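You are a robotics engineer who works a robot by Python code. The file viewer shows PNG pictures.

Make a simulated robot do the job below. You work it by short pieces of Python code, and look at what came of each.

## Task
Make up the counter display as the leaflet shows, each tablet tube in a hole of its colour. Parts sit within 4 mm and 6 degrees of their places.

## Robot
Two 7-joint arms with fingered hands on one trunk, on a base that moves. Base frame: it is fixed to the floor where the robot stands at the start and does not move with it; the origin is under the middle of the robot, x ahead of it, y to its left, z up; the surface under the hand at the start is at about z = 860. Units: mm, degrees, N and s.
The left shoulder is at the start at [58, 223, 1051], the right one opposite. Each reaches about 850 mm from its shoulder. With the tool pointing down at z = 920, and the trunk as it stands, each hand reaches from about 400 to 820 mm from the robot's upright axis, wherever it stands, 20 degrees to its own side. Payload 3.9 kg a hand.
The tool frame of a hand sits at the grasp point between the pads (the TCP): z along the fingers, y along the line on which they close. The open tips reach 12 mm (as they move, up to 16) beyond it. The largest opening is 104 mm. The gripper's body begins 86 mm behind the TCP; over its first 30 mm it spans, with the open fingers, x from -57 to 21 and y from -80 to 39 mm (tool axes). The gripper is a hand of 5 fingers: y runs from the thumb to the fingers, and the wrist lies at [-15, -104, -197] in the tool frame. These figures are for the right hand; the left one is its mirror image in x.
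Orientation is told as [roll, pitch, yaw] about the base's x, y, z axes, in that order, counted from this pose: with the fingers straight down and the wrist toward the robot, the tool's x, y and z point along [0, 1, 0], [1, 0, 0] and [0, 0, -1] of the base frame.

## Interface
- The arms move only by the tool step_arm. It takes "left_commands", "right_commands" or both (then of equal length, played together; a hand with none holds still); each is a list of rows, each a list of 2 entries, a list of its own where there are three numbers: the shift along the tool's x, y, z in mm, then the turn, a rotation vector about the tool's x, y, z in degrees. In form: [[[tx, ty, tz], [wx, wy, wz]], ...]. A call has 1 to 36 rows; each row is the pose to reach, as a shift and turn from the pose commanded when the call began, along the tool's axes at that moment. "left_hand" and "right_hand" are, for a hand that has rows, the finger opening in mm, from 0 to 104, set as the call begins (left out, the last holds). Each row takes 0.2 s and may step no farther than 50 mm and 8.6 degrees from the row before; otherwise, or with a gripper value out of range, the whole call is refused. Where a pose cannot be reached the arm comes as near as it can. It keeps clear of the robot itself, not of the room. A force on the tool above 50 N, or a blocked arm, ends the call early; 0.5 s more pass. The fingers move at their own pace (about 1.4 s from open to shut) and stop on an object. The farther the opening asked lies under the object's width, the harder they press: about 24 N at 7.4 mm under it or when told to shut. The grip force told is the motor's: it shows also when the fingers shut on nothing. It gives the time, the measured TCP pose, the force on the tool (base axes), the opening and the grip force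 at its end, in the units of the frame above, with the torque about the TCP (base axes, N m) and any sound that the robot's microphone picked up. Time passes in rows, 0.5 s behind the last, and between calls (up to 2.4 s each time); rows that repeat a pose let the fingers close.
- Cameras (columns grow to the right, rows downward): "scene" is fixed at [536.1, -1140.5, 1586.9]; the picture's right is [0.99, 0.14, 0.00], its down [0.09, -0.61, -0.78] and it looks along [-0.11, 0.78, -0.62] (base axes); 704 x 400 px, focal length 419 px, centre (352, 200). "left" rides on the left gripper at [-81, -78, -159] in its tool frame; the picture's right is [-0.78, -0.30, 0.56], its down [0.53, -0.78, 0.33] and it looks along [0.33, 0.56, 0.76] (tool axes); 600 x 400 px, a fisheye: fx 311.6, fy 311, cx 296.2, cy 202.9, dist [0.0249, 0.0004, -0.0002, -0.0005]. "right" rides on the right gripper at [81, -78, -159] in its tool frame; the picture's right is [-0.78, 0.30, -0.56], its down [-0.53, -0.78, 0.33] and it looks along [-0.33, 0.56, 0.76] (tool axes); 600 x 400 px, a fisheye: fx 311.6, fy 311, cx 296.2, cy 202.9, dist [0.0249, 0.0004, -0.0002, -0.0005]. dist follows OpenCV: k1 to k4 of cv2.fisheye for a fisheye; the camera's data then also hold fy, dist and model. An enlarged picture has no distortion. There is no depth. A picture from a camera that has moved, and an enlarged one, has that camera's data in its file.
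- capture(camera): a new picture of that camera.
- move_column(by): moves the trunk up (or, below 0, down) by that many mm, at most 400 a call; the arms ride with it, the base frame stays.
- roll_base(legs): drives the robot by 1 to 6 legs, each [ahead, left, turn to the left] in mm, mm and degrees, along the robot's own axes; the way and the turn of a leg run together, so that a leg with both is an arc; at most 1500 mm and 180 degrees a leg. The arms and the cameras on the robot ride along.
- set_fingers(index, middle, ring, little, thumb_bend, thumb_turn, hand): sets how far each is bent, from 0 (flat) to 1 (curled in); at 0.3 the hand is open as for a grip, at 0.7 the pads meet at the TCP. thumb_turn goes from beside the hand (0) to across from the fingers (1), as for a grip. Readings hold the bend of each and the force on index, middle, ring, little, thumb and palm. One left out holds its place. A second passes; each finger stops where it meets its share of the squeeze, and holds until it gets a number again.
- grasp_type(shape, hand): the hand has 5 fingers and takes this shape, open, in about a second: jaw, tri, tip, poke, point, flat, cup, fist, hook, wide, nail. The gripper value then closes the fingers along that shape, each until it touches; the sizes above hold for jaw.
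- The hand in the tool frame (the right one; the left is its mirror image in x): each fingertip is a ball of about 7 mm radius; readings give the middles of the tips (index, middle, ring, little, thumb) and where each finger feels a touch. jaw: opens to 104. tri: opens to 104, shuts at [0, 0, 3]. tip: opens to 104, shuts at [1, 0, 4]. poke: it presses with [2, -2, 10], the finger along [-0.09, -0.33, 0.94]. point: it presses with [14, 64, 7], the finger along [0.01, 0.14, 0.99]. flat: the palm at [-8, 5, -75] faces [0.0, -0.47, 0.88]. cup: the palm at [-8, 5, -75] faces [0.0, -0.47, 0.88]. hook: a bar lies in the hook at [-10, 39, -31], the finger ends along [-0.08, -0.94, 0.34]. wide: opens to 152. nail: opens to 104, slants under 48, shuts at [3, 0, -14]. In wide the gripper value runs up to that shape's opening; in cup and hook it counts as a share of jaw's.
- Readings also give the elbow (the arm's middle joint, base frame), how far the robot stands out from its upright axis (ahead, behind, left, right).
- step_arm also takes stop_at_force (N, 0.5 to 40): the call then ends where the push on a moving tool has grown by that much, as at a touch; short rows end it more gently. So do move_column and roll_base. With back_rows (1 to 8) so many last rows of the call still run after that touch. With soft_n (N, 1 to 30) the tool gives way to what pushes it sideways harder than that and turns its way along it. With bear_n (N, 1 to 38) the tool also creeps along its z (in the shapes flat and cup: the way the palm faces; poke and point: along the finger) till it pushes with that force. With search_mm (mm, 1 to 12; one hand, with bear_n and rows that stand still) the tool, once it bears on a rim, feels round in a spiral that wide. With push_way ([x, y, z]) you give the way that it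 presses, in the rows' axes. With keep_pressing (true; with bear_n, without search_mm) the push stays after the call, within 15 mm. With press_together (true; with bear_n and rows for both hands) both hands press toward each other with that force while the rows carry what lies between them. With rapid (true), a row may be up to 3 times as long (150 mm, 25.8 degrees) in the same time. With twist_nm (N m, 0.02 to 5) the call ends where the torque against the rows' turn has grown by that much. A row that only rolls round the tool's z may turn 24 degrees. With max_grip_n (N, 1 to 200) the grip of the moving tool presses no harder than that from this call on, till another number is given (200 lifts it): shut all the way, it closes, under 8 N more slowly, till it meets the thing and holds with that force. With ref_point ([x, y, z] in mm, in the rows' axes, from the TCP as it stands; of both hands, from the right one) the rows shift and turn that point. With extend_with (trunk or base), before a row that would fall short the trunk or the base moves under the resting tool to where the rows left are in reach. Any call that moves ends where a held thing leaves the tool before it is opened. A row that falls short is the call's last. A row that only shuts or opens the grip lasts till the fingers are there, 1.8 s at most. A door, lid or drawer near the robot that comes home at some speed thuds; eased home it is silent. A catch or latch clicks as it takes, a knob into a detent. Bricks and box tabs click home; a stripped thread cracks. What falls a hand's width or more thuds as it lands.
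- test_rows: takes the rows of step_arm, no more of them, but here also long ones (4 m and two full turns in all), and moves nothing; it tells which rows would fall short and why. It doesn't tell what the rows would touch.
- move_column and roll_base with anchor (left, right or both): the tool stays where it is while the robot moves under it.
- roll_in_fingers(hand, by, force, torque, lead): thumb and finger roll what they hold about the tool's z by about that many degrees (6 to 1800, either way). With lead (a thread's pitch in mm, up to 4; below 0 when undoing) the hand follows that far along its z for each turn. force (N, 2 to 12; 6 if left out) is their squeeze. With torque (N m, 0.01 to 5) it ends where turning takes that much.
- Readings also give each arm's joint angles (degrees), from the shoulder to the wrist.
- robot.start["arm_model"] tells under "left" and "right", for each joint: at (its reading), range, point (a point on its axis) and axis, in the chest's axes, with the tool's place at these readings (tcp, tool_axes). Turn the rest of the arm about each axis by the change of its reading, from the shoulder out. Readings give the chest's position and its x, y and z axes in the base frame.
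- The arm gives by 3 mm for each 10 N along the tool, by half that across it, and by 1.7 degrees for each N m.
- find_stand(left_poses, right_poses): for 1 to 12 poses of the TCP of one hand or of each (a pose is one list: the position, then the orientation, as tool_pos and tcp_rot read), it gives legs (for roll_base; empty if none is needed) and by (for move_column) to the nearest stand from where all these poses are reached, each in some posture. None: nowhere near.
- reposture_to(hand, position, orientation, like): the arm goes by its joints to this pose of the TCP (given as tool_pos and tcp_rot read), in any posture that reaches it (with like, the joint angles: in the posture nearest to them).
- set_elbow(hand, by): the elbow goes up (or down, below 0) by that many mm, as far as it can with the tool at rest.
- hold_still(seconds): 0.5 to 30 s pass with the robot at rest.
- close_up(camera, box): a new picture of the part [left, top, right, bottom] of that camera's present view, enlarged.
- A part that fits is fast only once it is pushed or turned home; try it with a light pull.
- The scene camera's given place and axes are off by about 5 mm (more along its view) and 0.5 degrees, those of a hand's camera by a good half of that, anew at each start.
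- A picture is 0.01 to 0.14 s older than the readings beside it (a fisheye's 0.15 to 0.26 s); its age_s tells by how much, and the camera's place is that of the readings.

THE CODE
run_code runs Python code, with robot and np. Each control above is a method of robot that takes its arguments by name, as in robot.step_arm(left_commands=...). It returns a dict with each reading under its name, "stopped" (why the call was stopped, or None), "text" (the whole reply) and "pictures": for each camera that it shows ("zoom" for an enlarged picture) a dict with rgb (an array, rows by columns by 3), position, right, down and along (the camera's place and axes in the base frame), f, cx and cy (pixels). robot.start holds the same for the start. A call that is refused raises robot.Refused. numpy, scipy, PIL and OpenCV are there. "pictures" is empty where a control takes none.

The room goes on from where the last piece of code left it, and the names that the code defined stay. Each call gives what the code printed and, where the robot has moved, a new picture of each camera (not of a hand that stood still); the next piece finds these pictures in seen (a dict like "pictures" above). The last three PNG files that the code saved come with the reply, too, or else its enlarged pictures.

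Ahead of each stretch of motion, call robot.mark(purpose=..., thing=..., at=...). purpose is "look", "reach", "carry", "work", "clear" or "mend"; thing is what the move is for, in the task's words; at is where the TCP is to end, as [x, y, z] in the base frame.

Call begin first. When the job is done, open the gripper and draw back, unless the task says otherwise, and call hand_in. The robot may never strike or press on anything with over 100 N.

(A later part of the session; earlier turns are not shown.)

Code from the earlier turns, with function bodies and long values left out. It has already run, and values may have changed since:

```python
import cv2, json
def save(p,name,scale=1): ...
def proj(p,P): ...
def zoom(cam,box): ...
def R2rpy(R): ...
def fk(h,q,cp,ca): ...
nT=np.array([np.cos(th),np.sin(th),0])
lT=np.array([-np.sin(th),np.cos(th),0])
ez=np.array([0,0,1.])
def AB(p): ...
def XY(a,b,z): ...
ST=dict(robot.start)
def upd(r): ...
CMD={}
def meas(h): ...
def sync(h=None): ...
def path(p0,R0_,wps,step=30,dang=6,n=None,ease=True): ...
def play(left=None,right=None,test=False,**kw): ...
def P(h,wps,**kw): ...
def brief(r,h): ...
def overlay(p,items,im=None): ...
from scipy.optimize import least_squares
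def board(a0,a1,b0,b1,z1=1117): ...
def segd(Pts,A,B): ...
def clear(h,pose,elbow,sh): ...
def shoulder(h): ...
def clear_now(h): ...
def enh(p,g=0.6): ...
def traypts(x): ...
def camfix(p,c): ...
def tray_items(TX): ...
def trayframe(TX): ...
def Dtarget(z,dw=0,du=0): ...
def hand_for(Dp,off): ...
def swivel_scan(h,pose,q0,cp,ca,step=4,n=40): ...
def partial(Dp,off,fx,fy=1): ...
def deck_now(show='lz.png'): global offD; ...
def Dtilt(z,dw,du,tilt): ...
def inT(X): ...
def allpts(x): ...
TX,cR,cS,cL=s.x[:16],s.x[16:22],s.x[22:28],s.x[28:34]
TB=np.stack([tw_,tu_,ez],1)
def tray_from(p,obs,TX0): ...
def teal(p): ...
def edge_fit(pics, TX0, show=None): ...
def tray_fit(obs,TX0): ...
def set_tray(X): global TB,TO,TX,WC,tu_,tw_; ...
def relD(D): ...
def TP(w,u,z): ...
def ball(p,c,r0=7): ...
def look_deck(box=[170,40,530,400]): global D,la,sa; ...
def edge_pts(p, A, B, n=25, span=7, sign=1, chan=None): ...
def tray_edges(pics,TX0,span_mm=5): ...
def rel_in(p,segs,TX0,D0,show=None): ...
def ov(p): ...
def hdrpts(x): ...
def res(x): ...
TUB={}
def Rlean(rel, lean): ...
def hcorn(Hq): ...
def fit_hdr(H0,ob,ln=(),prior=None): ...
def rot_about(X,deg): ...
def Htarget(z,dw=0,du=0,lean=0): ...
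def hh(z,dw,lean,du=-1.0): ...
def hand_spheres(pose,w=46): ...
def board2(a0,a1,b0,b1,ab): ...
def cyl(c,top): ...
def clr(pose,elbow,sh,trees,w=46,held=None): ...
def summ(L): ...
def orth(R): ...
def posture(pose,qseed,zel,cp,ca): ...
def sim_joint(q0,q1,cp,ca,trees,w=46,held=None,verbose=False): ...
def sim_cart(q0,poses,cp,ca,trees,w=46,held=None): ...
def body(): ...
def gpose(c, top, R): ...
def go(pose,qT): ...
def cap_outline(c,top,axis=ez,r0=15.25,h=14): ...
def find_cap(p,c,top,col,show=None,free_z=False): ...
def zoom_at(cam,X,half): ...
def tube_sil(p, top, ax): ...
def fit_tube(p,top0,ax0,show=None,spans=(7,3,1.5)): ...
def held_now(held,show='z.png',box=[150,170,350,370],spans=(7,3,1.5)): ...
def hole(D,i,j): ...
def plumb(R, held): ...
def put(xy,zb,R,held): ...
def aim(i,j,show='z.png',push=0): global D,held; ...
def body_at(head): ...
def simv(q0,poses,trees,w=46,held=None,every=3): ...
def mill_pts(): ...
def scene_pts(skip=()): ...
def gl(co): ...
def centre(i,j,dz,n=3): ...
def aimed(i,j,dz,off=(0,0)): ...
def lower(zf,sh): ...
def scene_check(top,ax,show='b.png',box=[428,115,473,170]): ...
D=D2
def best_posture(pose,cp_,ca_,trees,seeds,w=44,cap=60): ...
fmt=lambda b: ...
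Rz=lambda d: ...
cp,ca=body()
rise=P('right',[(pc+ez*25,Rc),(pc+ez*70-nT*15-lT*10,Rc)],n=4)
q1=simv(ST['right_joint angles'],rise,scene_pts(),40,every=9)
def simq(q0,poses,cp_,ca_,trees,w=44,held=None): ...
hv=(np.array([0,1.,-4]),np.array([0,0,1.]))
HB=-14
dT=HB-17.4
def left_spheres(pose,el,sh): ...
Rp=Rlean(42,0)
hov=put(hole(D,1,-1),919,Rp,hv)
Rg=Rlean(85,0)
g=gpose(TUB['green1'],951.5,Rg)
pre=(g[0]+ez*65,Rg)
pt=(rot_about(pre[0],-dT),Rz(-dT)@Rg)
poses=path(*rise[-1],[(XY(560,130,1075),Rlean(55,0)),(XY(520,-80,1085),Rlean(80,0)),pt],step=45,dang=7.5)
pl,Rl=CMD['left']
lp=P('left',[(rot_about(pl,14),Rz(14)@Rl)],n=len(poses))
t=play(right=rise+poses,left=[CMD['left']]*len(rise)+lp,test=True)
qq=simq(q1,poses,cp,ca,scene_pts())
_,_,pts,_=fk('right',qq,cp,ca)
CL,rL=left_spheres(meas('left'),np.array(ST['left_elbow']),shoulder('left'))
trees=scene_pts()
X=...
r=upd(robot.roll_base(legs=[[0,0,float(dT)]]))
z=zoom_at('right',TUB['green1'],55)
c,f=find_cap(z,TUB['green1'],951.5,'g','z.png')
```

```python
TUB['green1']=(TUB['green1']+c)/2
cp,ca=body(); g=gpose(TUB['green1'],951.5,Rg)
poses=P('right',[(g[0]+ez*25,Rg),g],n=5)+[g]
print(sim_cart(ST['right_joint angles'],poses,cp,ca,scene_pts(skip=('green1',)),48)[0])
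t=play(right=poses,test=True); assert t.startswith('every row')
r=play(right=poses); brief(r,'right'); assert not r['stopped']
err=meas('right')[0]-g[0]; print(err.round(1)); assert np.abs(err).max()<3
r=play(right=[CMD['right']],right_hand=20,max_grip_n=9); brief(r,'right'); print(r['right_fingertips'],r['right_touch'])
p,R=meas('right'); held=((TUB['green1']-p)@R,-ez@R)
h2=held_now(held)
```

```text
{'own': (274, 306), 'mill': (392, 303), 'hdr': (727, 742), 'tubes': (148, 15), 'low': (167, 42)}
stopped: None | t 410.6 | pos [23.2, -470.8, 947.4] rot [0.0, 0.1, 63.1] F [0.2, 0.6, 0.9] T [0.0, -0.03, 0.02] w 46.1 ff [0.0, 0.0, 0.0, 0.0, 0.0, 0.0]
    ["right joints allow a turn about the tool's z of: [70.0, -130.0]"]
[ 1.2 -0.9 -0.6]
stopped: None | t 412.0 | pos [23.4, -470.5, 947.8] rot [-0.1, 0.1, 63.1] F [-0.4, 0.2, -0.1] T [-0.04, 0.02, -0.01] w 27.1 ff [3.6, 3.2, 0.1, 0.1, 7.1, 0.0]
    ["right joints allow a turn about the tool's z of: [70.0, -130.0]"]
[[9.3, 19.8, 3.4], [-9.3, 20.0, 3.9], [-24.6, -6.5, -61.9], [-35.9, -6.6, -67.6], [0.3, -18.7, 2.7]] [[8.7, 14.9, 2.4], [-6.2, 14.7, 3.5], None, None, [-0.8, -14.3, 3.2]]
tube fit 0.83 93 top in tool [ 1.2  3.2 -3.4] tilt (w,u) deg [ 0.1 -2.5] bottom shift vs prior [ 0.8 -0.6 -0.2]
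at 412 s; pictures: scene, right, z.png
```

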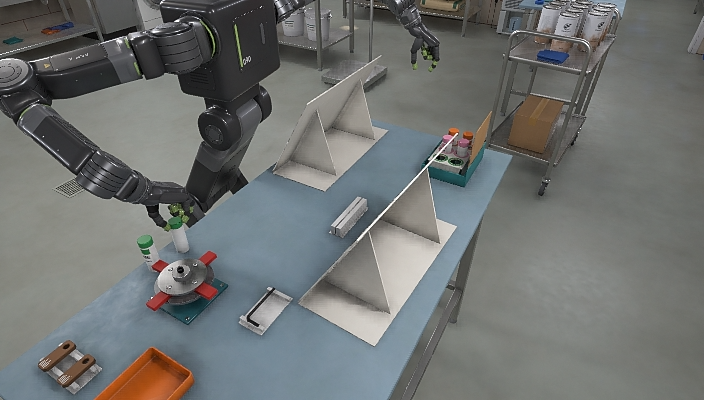

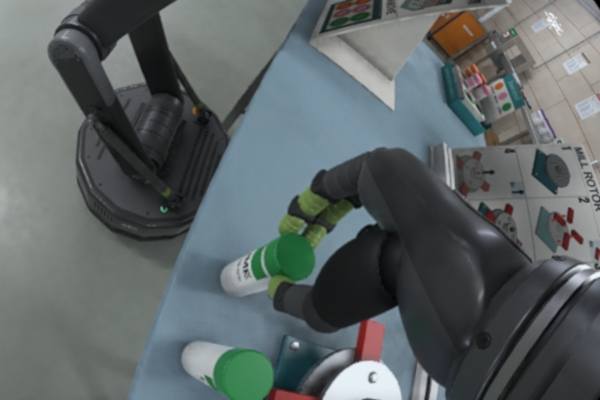

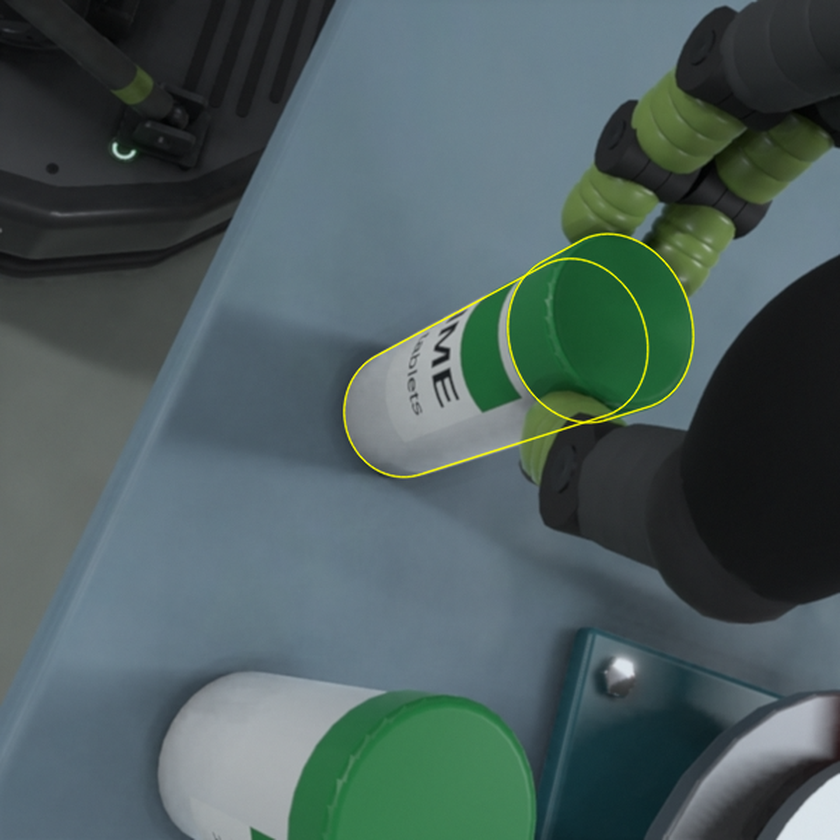

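```python
held=h2; p,R=CMD['right']; hl=hole(D,1,-1); trees=scene_pts(skip=('green1',)); print(hl,hole(D,0,-1),hole(D,-1,-1),hole(D,1,1))
Rp=plumb(Rlean(34,0),held); hov=put(hl+TB[:,0]*1.0,918,Rp,held)
wps=[(p+ez*60,R),(XY(300,-370,1068),Rlean(66,0)),(XY(480,-180,1085),Rlean(44,0)),(XY(565,60,1075),Rp),(hov[0]+ez*25-nT*8-lT*14,Rp),hov]
poses=P('right',wps,step=45,dang=7.5); poses+=[hov]
print(len(poses)); simv(ST['right_joint angles'],poses+[(hov[0]-ez*56,Rp)],trees,30,held)
print(play(right=poses+[(hov[0]-ez*28,Rp),(hov[0]-ez*56,Rp)],test=True))
```

```text
[648.2 -35.1 909.6] [667.2  13.  910.6] [686.2  61.2 911.5] [692.9 -52.8 909.5]
27
0 [ 193. -429.  967.] e0 q [  95.  130. -112.  116.  117.  -78.  -98.] el [ -91. -493. 1242.] {'own': 274, 'mill': 311, 'hdr': 727, 'tubes': 32, 'low': 39}
3 [ 222. -413. 1024.] e0 q [  94.  129. -101.  120.  121.  -80.  -85.] el [ -83. -498. 1249.] {'own': 274, 'mill': 297, 'hdr': 717, 'tubes': 67, 'low': 20}
6 [ 302. -368. 1068.] e0 q [ 94. 118. -93. 124. 119. -70. -57.] el [ -26. -521. 1256.] {'own': 252, 'mill': 240, 'hdr': 635, 'tubes': 150, 'low': 68}
9 [ 383. -283. 1076.] e0 q [ 92. 100. -90. 127. 105. -57. -25.] el [  78. -535. 1266.] {'own': 182, 'mill': 179, 'hdr': 520, 'tubes': 262, 'low': 130}
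12 [ 469. -191. 1084.] e0 q [ 92.  76. -89. 121.  86. -55.   9.] el [ 208. -504. 1270.] {'own': 154, 'mill': 114, 'hdr': 398, 'tubes': 260, 'low': 87}
15 [ 517.  -76. 1081.] e0 q [ 92.  54. -91. 114.  71. -57.  34.] el [ 311. -428. 1273.] {'own': 117, 'mill': 76, 'hdr': 279, 'tubes': 286, 'low': 84}
18 [ 556.   36. 1076.] e0 q [ 91.  33. -91.  99.  63. -60.  47.] el [ 374. -327. 1272.] {'own': 136, 'mill': 57, 'hdr': 174, 'tubes': 199, 'low': 123}
21 [ 587.  129. 1052.] e0 q [ 88.  15. -92.  81.  61. -58.  48.] el [ 396. -230. 1258.] {'own': 128, 'mill': 112, 'hdr': 92, 'tubes': 99, 'low': 49}
24 [ 610.  194. 1022.] e0 q [ 85.   2. -93.  61.  62. -54.  43.] el [ 391. -152. 1240.] {'own': 95, 'mill': 162, 'hdr': 55, 'tubes': 30, 'low': 11}
27 [615. 203. 950.] e0 q [ 79.  -3. -95.  52.  59. -47.  42.] el [ 381. -130. 1201.] {'own': 53, 'mill': 146, 'hdr': 43, 'tubes': 12, 'low': -12}
{'own': (53, 117, 172), 'mill': (162, 85, 55), 'hdr': (171, 43, 76), 'tubes': (167, 12, 21), 'low': (186, 31, -12)}
every row is in reach
right fingertips at the last pose, as now bent (base frame): [[666.0, -26.0, 949.0], [670.0, -43.0, 948.0], [644.0, -65.0, 1013.0], [647.0, -76.0, 1017.0], [630.0, -43.0, 947.0]]
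at 412 s; pictures: scene
```

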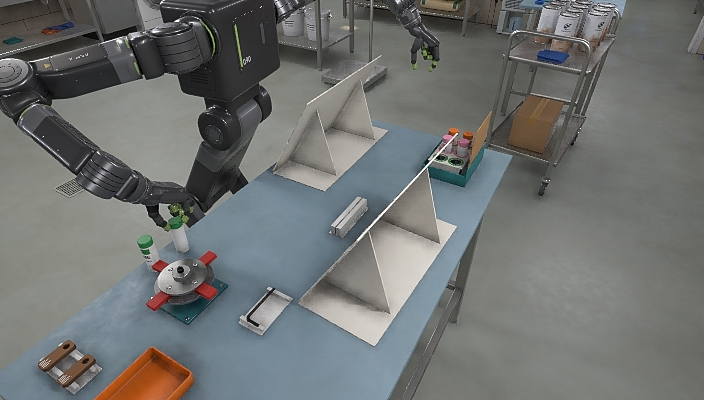

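```python
robot.mark(purpose='carry',thing='green tablet tube',at=(hov[0]-ez*56).round().tolist())
r=play(right=poses); brief(r,'right'); print(r['right_joint angles'],AB(r['right_elbow']),(meas('right')[0]-hov[0]).round(1))
assert not r['stopped']
held=held_now(held,'z.png',spans=(3,1.5,1))
za=zoom('right',[195,235,295,335]); save(za['rgb'],'a.png',1.5)
zs=zoom('scene',[425,125,470,175]); save(zs['rgb'],'b.png',1.6)
```

```text
stopped: None | t 418.4 | pos [648.4, -39.5, 1007.7] rot [0.1, -2.2, 12.2] F [0.3, 0.6, -1.0] T [0.0, -0.02, -0.01] w 27.1 ff [3.3, 4.0, 0.0, 0.0, 7.1, 0.1]
    ["right joints allow a turn about the tool's z of: [60.0, -50.0]"]
[84.6, 0.1, -93.8, 58.3, 61.8, -52.0, 42.8] [ 392.6 -141.4 1235. ] [ 2.  -2.1  1.2]
tube fit 0.91 78 top in tool [ 1.4  1.  -7. ] tilt (w,u) deg [0.9 0.5] bottom shift vs prior [-0.5 -0.1  3.5]
at 418 s; pictures: scene, right, z.png, a.png, b.png
```

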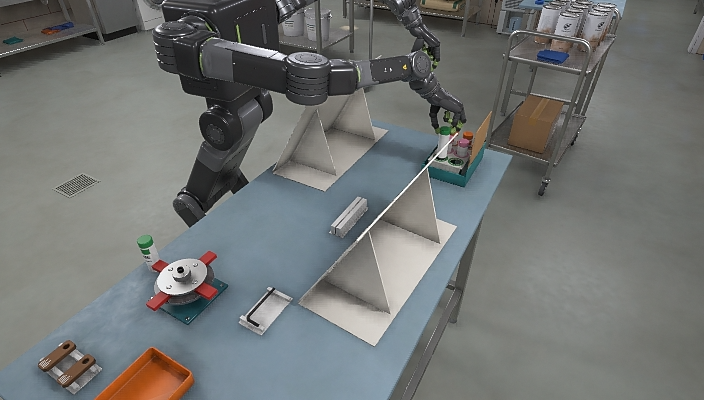

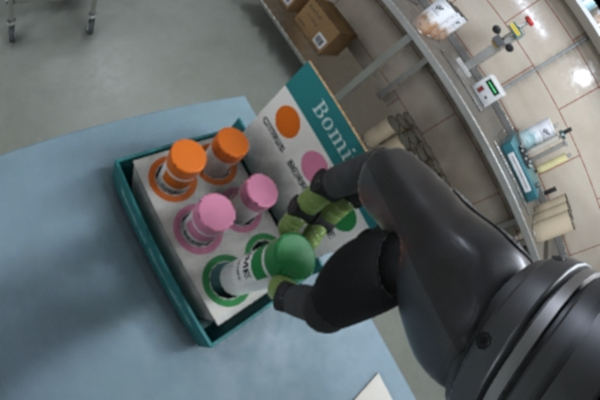

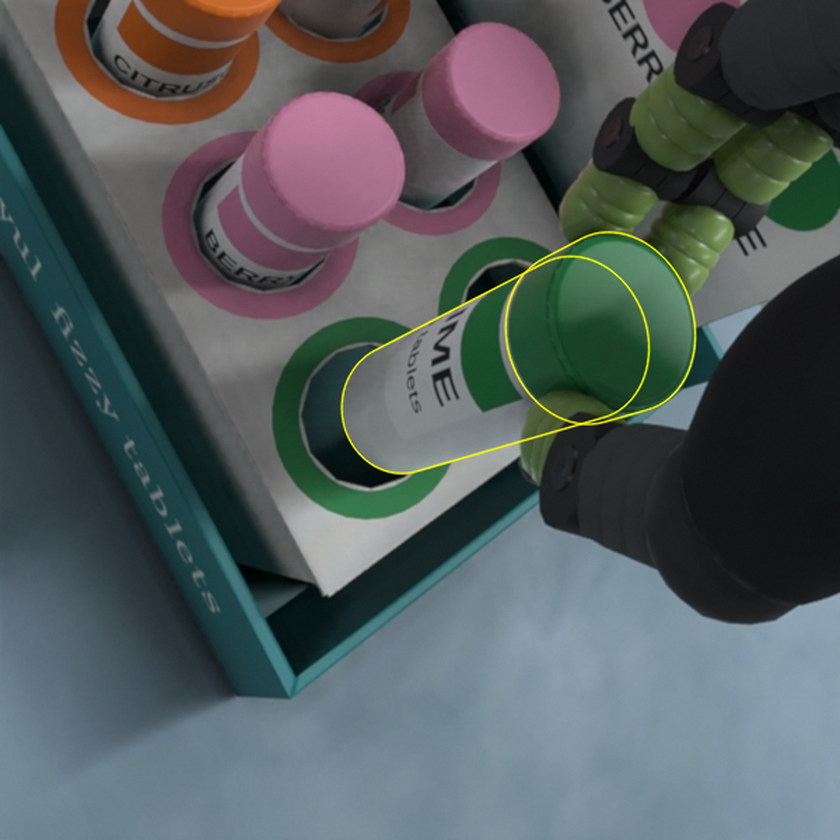

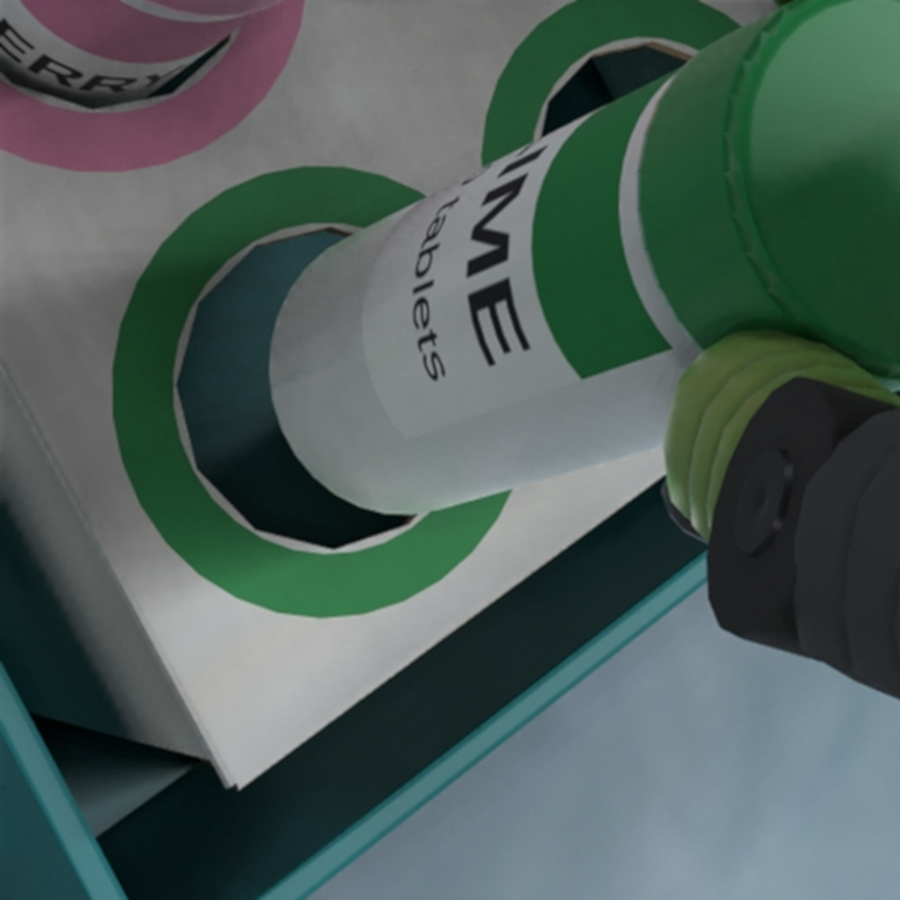

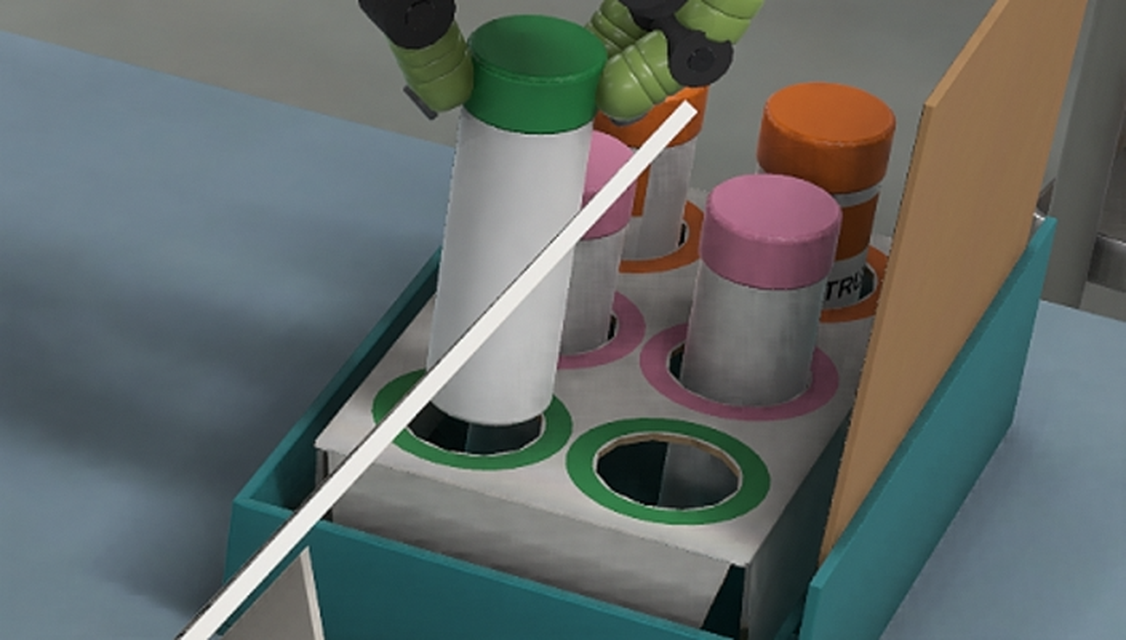

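```python
def fit_circle(p,c0,r0,feat,arc=None,spans=(4,2,1),free_r=False,sign=0):
    img=cv2.GaussianBlur(feat(p['rgb'].astype(np.float32)),(0,0),1.0); x=np.r_[c0[:2],r0]; zc=c0[2]
    v=p['position']-c0; a0=np.arctan2(v[1],v[0]); th=a0+np.radians(np.linspace(-(arc or 180),arc or 180,70)); dirs_=np.stack([np.cos(th),np.sin(th),0*th],1)
    for sp in spans:
        t=np.arange(-sp,sp,0.05); E=[]
        for d_ in dirs_:
            X=np.r_[x[:2],zc]+(x[2]+t)[:,None]*d_; uv=proj(p,X).astype(np.float32)
            if (uv<1).any() or (uv>=np.array(img.shape[1::-1])-2).any(): continue
            gq=np.gradient(cv2.remap(img,uv[None,:,0],uv[None,:,1],cv2.INTER_CUBIC)[0]); gq=np.abs(gq) if sign==0 else gq*sign; i=gq.argmax()
            if 1<i<len(t)-2 and gq[i]>0.25: E.append(X[i,:2])
        E=np.array(E); x=least_squares(lambda x:np.r_[np.linalg.norm(E-x[:2],axis=1)-x[2],(x[2]-r0)*(0.05 if free_r else 30)],x,loss='cauchy',f_scale=max(0.15,sp/8)).x
    e=np.abs(np.linalg.norm(E-x[:2],axis=1)-x[2]); return np.r_[x[:2],zc],x[2],int((e<0.35).sum())
green=lambda I:(I[...,1]-I[...,0])/(I.sum(2)+30)*400
lum=lambda I:I.mean(2)
def offs(i,j,h0=9,cams=None):
    pm,Rm=meas('right'); foot0=pm+Rm@(held[0]+held[1]*92); out=[]; hl0=hole(D,i,j)
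    for cam in cams or('right','scene'):
        if cam=='right': p=zoom_at('right',hl0,55)
        elif cam=='left': p=zoom_at('left',hl0,34)
        else: p=camfix(zoom('scene',[425,135,470,180]),cS)
        hc,rr,n1=fit_circle(p,np.r_[hl0[:2],907.7 if cam!='right' else hl0[2]],22.8,green,spans=(5,2.5,1),free_r=True,sign=-1)
        f0=foot0.copy()
        if cam!='right': f0=np.r_[(foot0+hc-out[0][0])[:2],907.7+h0]
        fc,_,n2=fit_circle(p,f0,14.5,lum,arc=70,spans=(2,1) if cam=='right' else(5,2,1),sign=-1)
        th=np.linspace(0,2*np.pi,60); cir=lambda c,r:c+r*np.stack([np.cos(th),np.sin(th),0*th],1)
        save(overlay(p,[(cir(hc,rr),(255,255,0)),(cir(fc,14.5),(255,0,0))]),cam[0]+'.png',1.3)
        d_=fc-p['position']; out.append((hc,fc,d_/d_[2])); print(cam,'ring r',round(rr,2),n1,'foot',n2)
    A=[];b=[]
    for hc,fc,d_ in out:
        o=fc+d_*(hc[2]-fc[2])-hc
        A+=[[1,0,-d_[0]],[0,1,-d_[1]]]; b+=[o[0],o[1]]
    x,*_=np.linalg.lstsq(np.array(A),np.array(b),rcond=None); print('foot - hole (w,u,h)',(x@TB).round(1),'resid',(np.array(A)@x-b).round(2)); return x
x=offs(1,-1)
```

```text
right ring r 23.45 58 foot 70
scene ring r 23.15 37 foot 58
foot - hole (w,u,h) [ 3.5 -2.1  9.1] resid [-0.2 -0.   0.2  0. ]
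at 418 s; pictures: r.png, s.png
```

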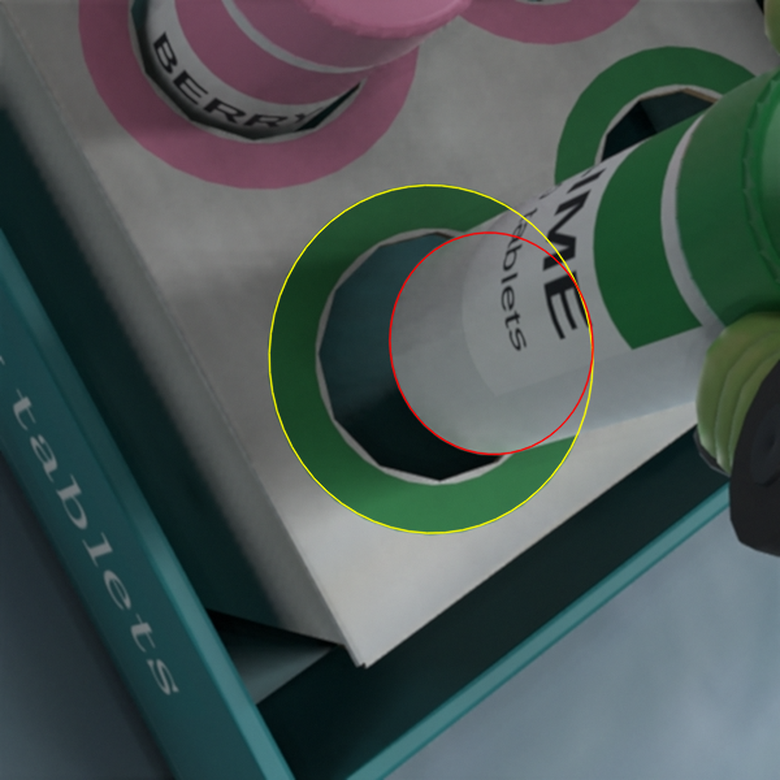

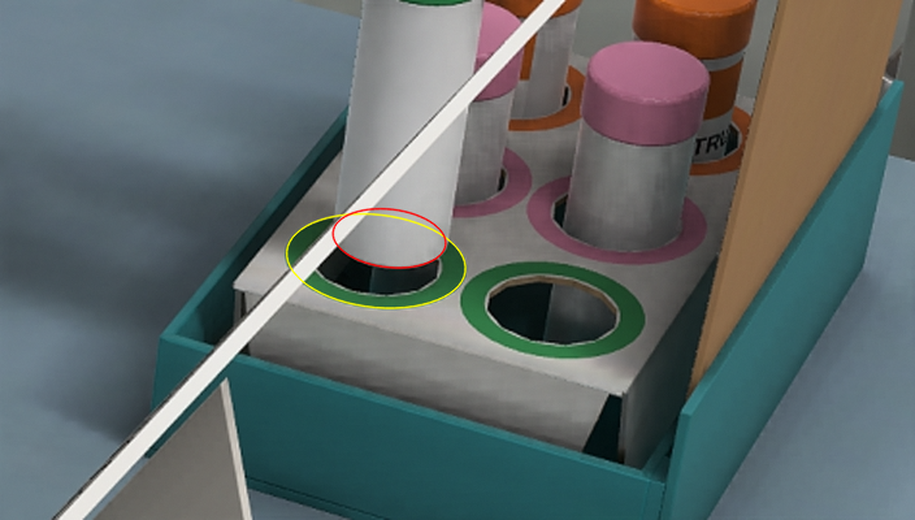

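```python
def shift_to(x,dz,n=2,plumbit=True):
    pm,Rm=meas('right'); pc,Rc=CMD['right']; foot=pm+Rm@(held[0]+held[1]*92)-x+ez*dz
    Rn=plumb(Rm,held) if plumbit else Rm; t_=put(foot,foot[2],Rn,held)
    return (t_[0]+(pc-pm),(Rc@Rm.T)@Rn)
t1=shift_to(x,4.5)
r=play(right=P('right',[t1],n=2)+[t1]); brief(r,'right')
x=offs(1,-1,4.5)
```

```text
stopped: None | t 419.1 | pos [649.3, -34.5, 1001.8] rot [0.2, -1.4, 12.2] F [0.5, -0.7, -0.4] T [-0.01, 0.01, -0.02] w 27.1 ff [3.2, 4.1, 0.1, 0.1, 7.1, 0.0]
    ["right joints allow a turn about the tool's z of: [50.0, -50.0]"]
right ring r 23.16 51 foot 70
scene ring r 23.18 43 foot 57
foot - hole (w,u,h) [ 1.2 -1.7  6.6] resid [-0.3 -0.   0.3  0. ]
at 419 s; pictures: scene, right, r.png, s.png
```

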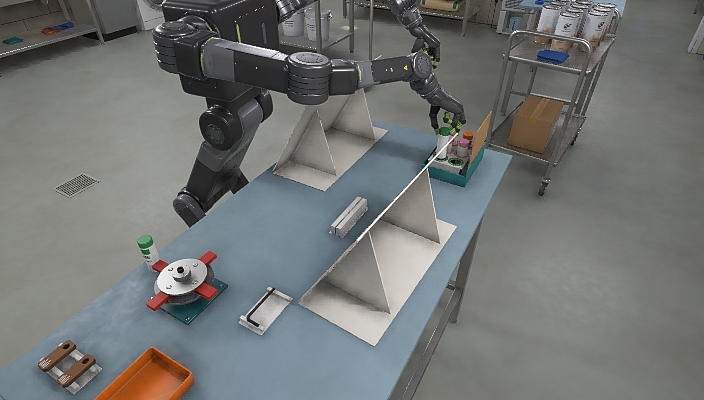

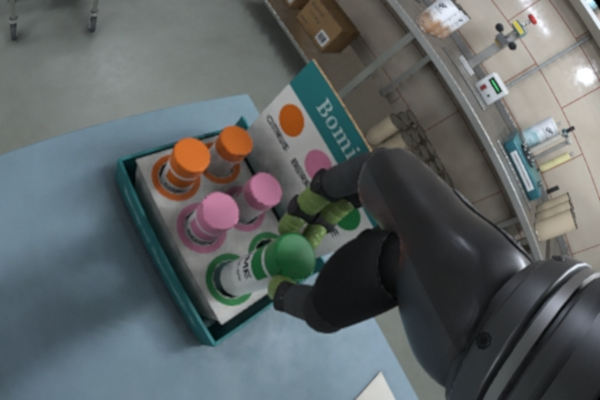

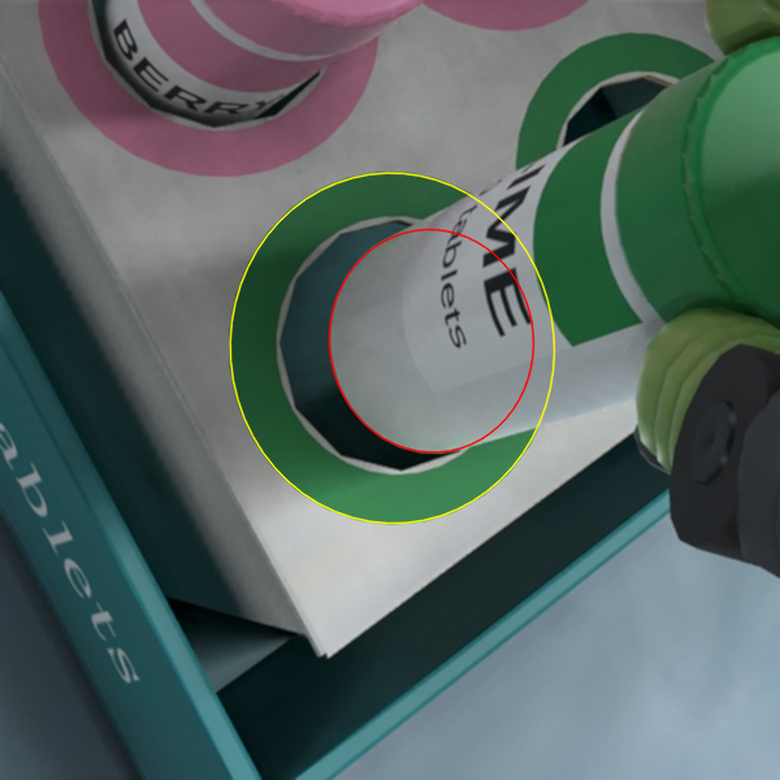

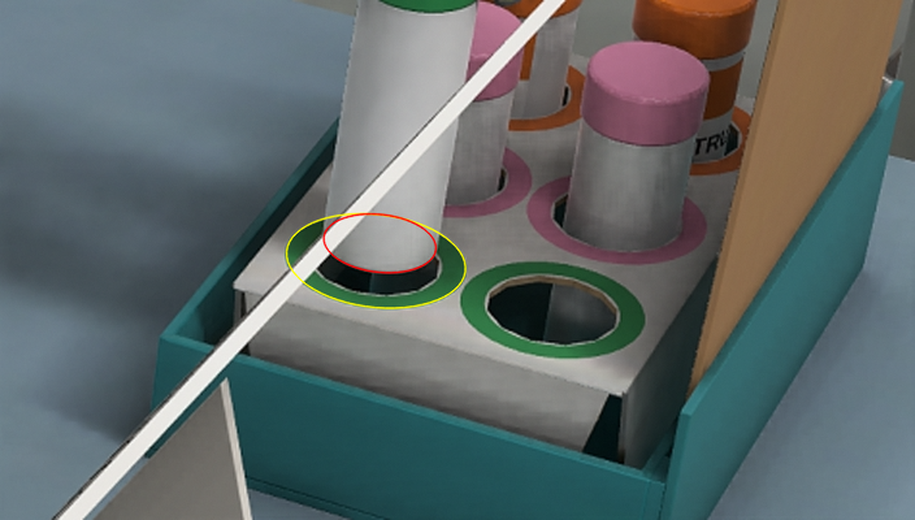

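```python
x=offs(1,-1,4.5); print(meas('right')[0],CMD['right'][0], robot.capture(camera='right')['text'][:300])
```

```text
right ring r 23.17 51 foot 70
scene ring r 23.17 42 foot 54
foot - hole (w,u,h) [ 1.2 -1.7  6.6] resid [-0.3 -0.   0.3  0. ]
[ 649.3  -34.5 1001.8] [ 645.4  -34.  1001.9] taken
at 419 s; pictures: r.png, s.png
```

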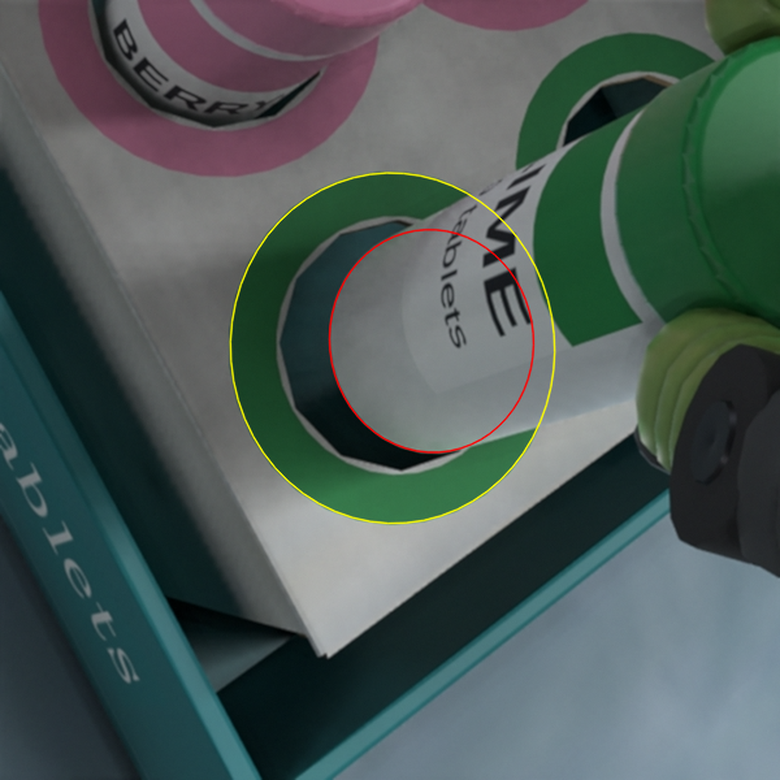

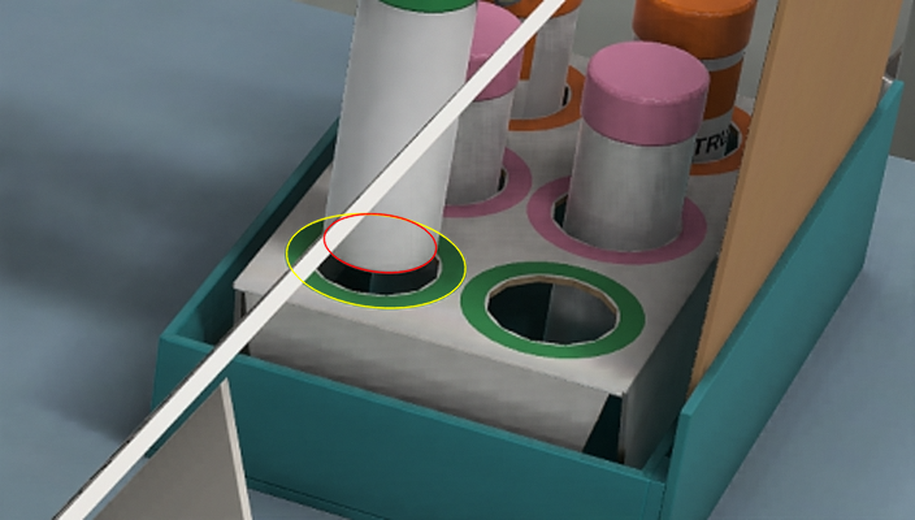

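```python
def pose_now():
    p_=robot.capture(camera='right')['pictures']['right']
    Ct=np.array([[-0.78,0.30,-0.56],[-0.53,-0.78,0.33],[-0.33,0.56,0.76]]).T; u_,_,vt_=np.linalg.svd(Ct); Ct=u_@vt_
    Cw=np.stack([p_['right'],p_['down'],p_['along']],1); Rw=Cw@Ct.T
    return p_,Rw
p_,Rw=pose_now(); pm,Rm=meas('right'); pc,Rc=CMD['right']
print({k:v for k,v in p_.items() if k!='rgb'})
print('cam in measured tool frame',((p_['position']-pm)@Rm).round(1),'in commanded',((p_['position']-pc)@Rc).round(1),R2rpy(Rc).round(1),R2rpy(Rw).round(1))
print(ST['chest position'],ST['robot x, y, heading'])
```

```text
{'position': array([ 550.9,   28. , 1160.7]), 'right': array([ 0.4, -0.7,  0.6]), 'down': array([-0.6, -0.7, -0.4]), 'along': array([ 0.6, -0.2, -0.7]), 'f': 311.6, 'cx': 296.2, 'cy': 202.9, 'fy': 311.0, 'dist': array([ 0.,  0., -0., -0.]), 'model': 'fisheye', 'age_s': 0.221}
cam in measured tool frame [  82.4  -79.1 -160.6] in commanded [  81.9  -75.3 -160. ] [ 0.4 -1.3 12.4] [ 0.1 -1.4 12.2]
[7.4, 10.3, 1267.0] [33.8, 2.9, -13.6]
at 419 s; pictures: none, as the robot has not moved
```

```python
t1=shift_to(x*np.array([0.9,0.9,1]),4.0,plumbit=False)
poses=P('right',[t1],n=2)+[(t1[0]-ez*d_,t1[1]) for d_ in(1.5,4,7,11,16)]
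r=play(right=poses,stop_at_force=1.5); brief(r,'right'); print(AB(r['right_elbow']),CMD['right'][0])
za=zoom('right',[190,215,320,345]); save(za['rgb'],'a.png',1.3)
zs=zoom('scene',[425,125,470,175]); save(zs['rgb'],'b.png',1.6)
```

```text
stopped: None | t 421.1 | pos [648.0, -33.9, 984.3] rot [0.2, -1.4, 12.2] F [0.5, 0.3, -0.2] T [0.01, -0.01, 0.02] w 27.1 ff [3.3, 4.0, 0.1, 0.0, 7.0, 0.0]
    ["right joints allow a turn about the tool's z of: [50.0, -50.0]"]
[ 391.9 -133.5 1222.4] [645.  -32.2 983.3]
at 421 s; pictures: scene, right, a.png, b.png
```

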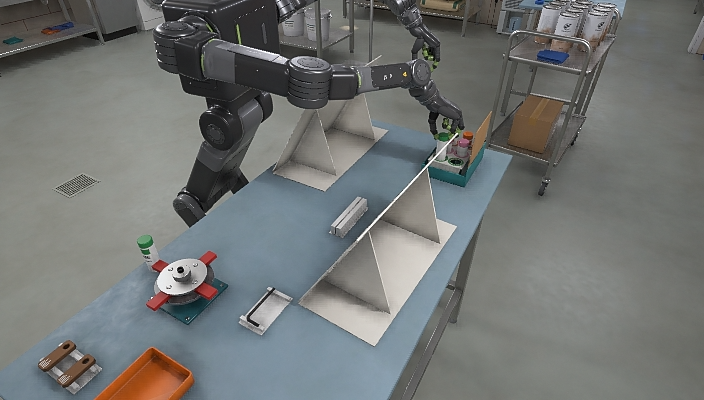

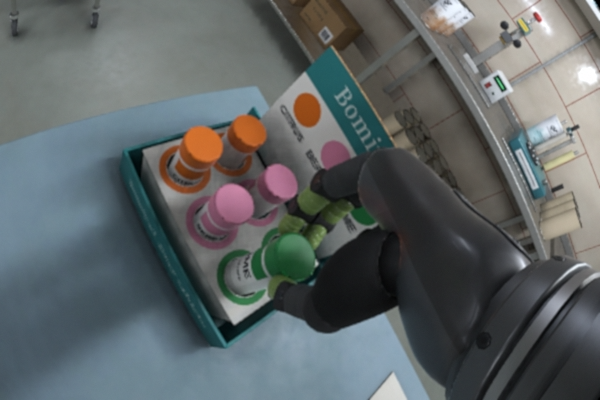

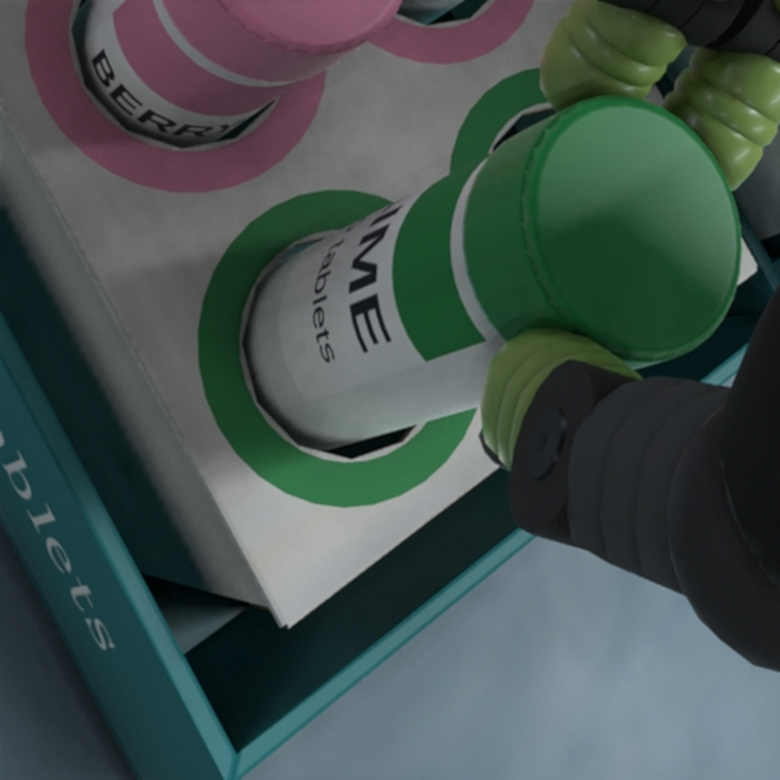

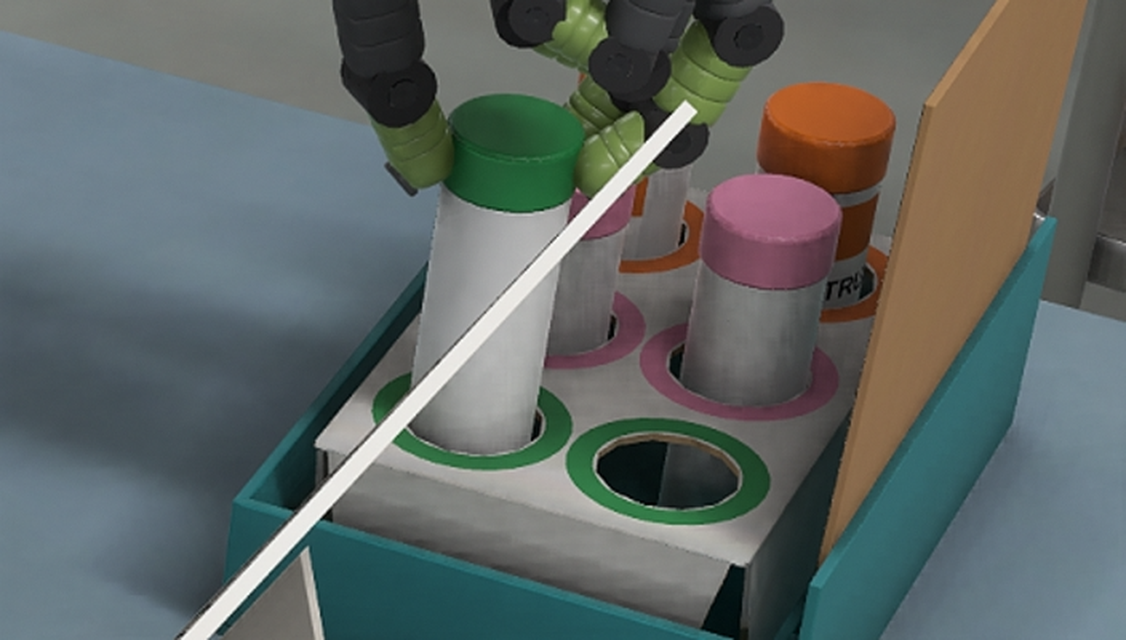

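```python
r=lower(949.5,TB[:,0]*0.5-TB[:,1]*0.6)
za=zoom('right',[170,160,350,340]); save(za['rgb'],'a.png',1.3)
zs=zoom('scene',[425,125,470,175]); save(zs['rgb'],'b.png',1.6)
```

```text
stopped: stopped in row 10 (right hand): the force on the tool changed by as much as was asked; the commanded pose now lies on the row's line, as far along as the tool got | t 423.6 | pos [647.6, -35.1, 951.3] rot [0.2, -1.4, 12.1] F [0.0, 0.4, 0.8] T [0.03, -0.02, 0.04] w 25.3 ff [3.7, 4.0, 0.1, 0.1, 7.1, 0.0]
    ["right joints allow a turn about the tool's z of: [50.0, -40.0]", "stopped in row 10 (right hand): the force on the tool changed by as much as was asked; the commanded pose now lies on the row's line, as far along as the tool got"]
[ 380.5 -128.5 1195.6]
at 424 s; pictures: scene, right, a.png, b.png
```

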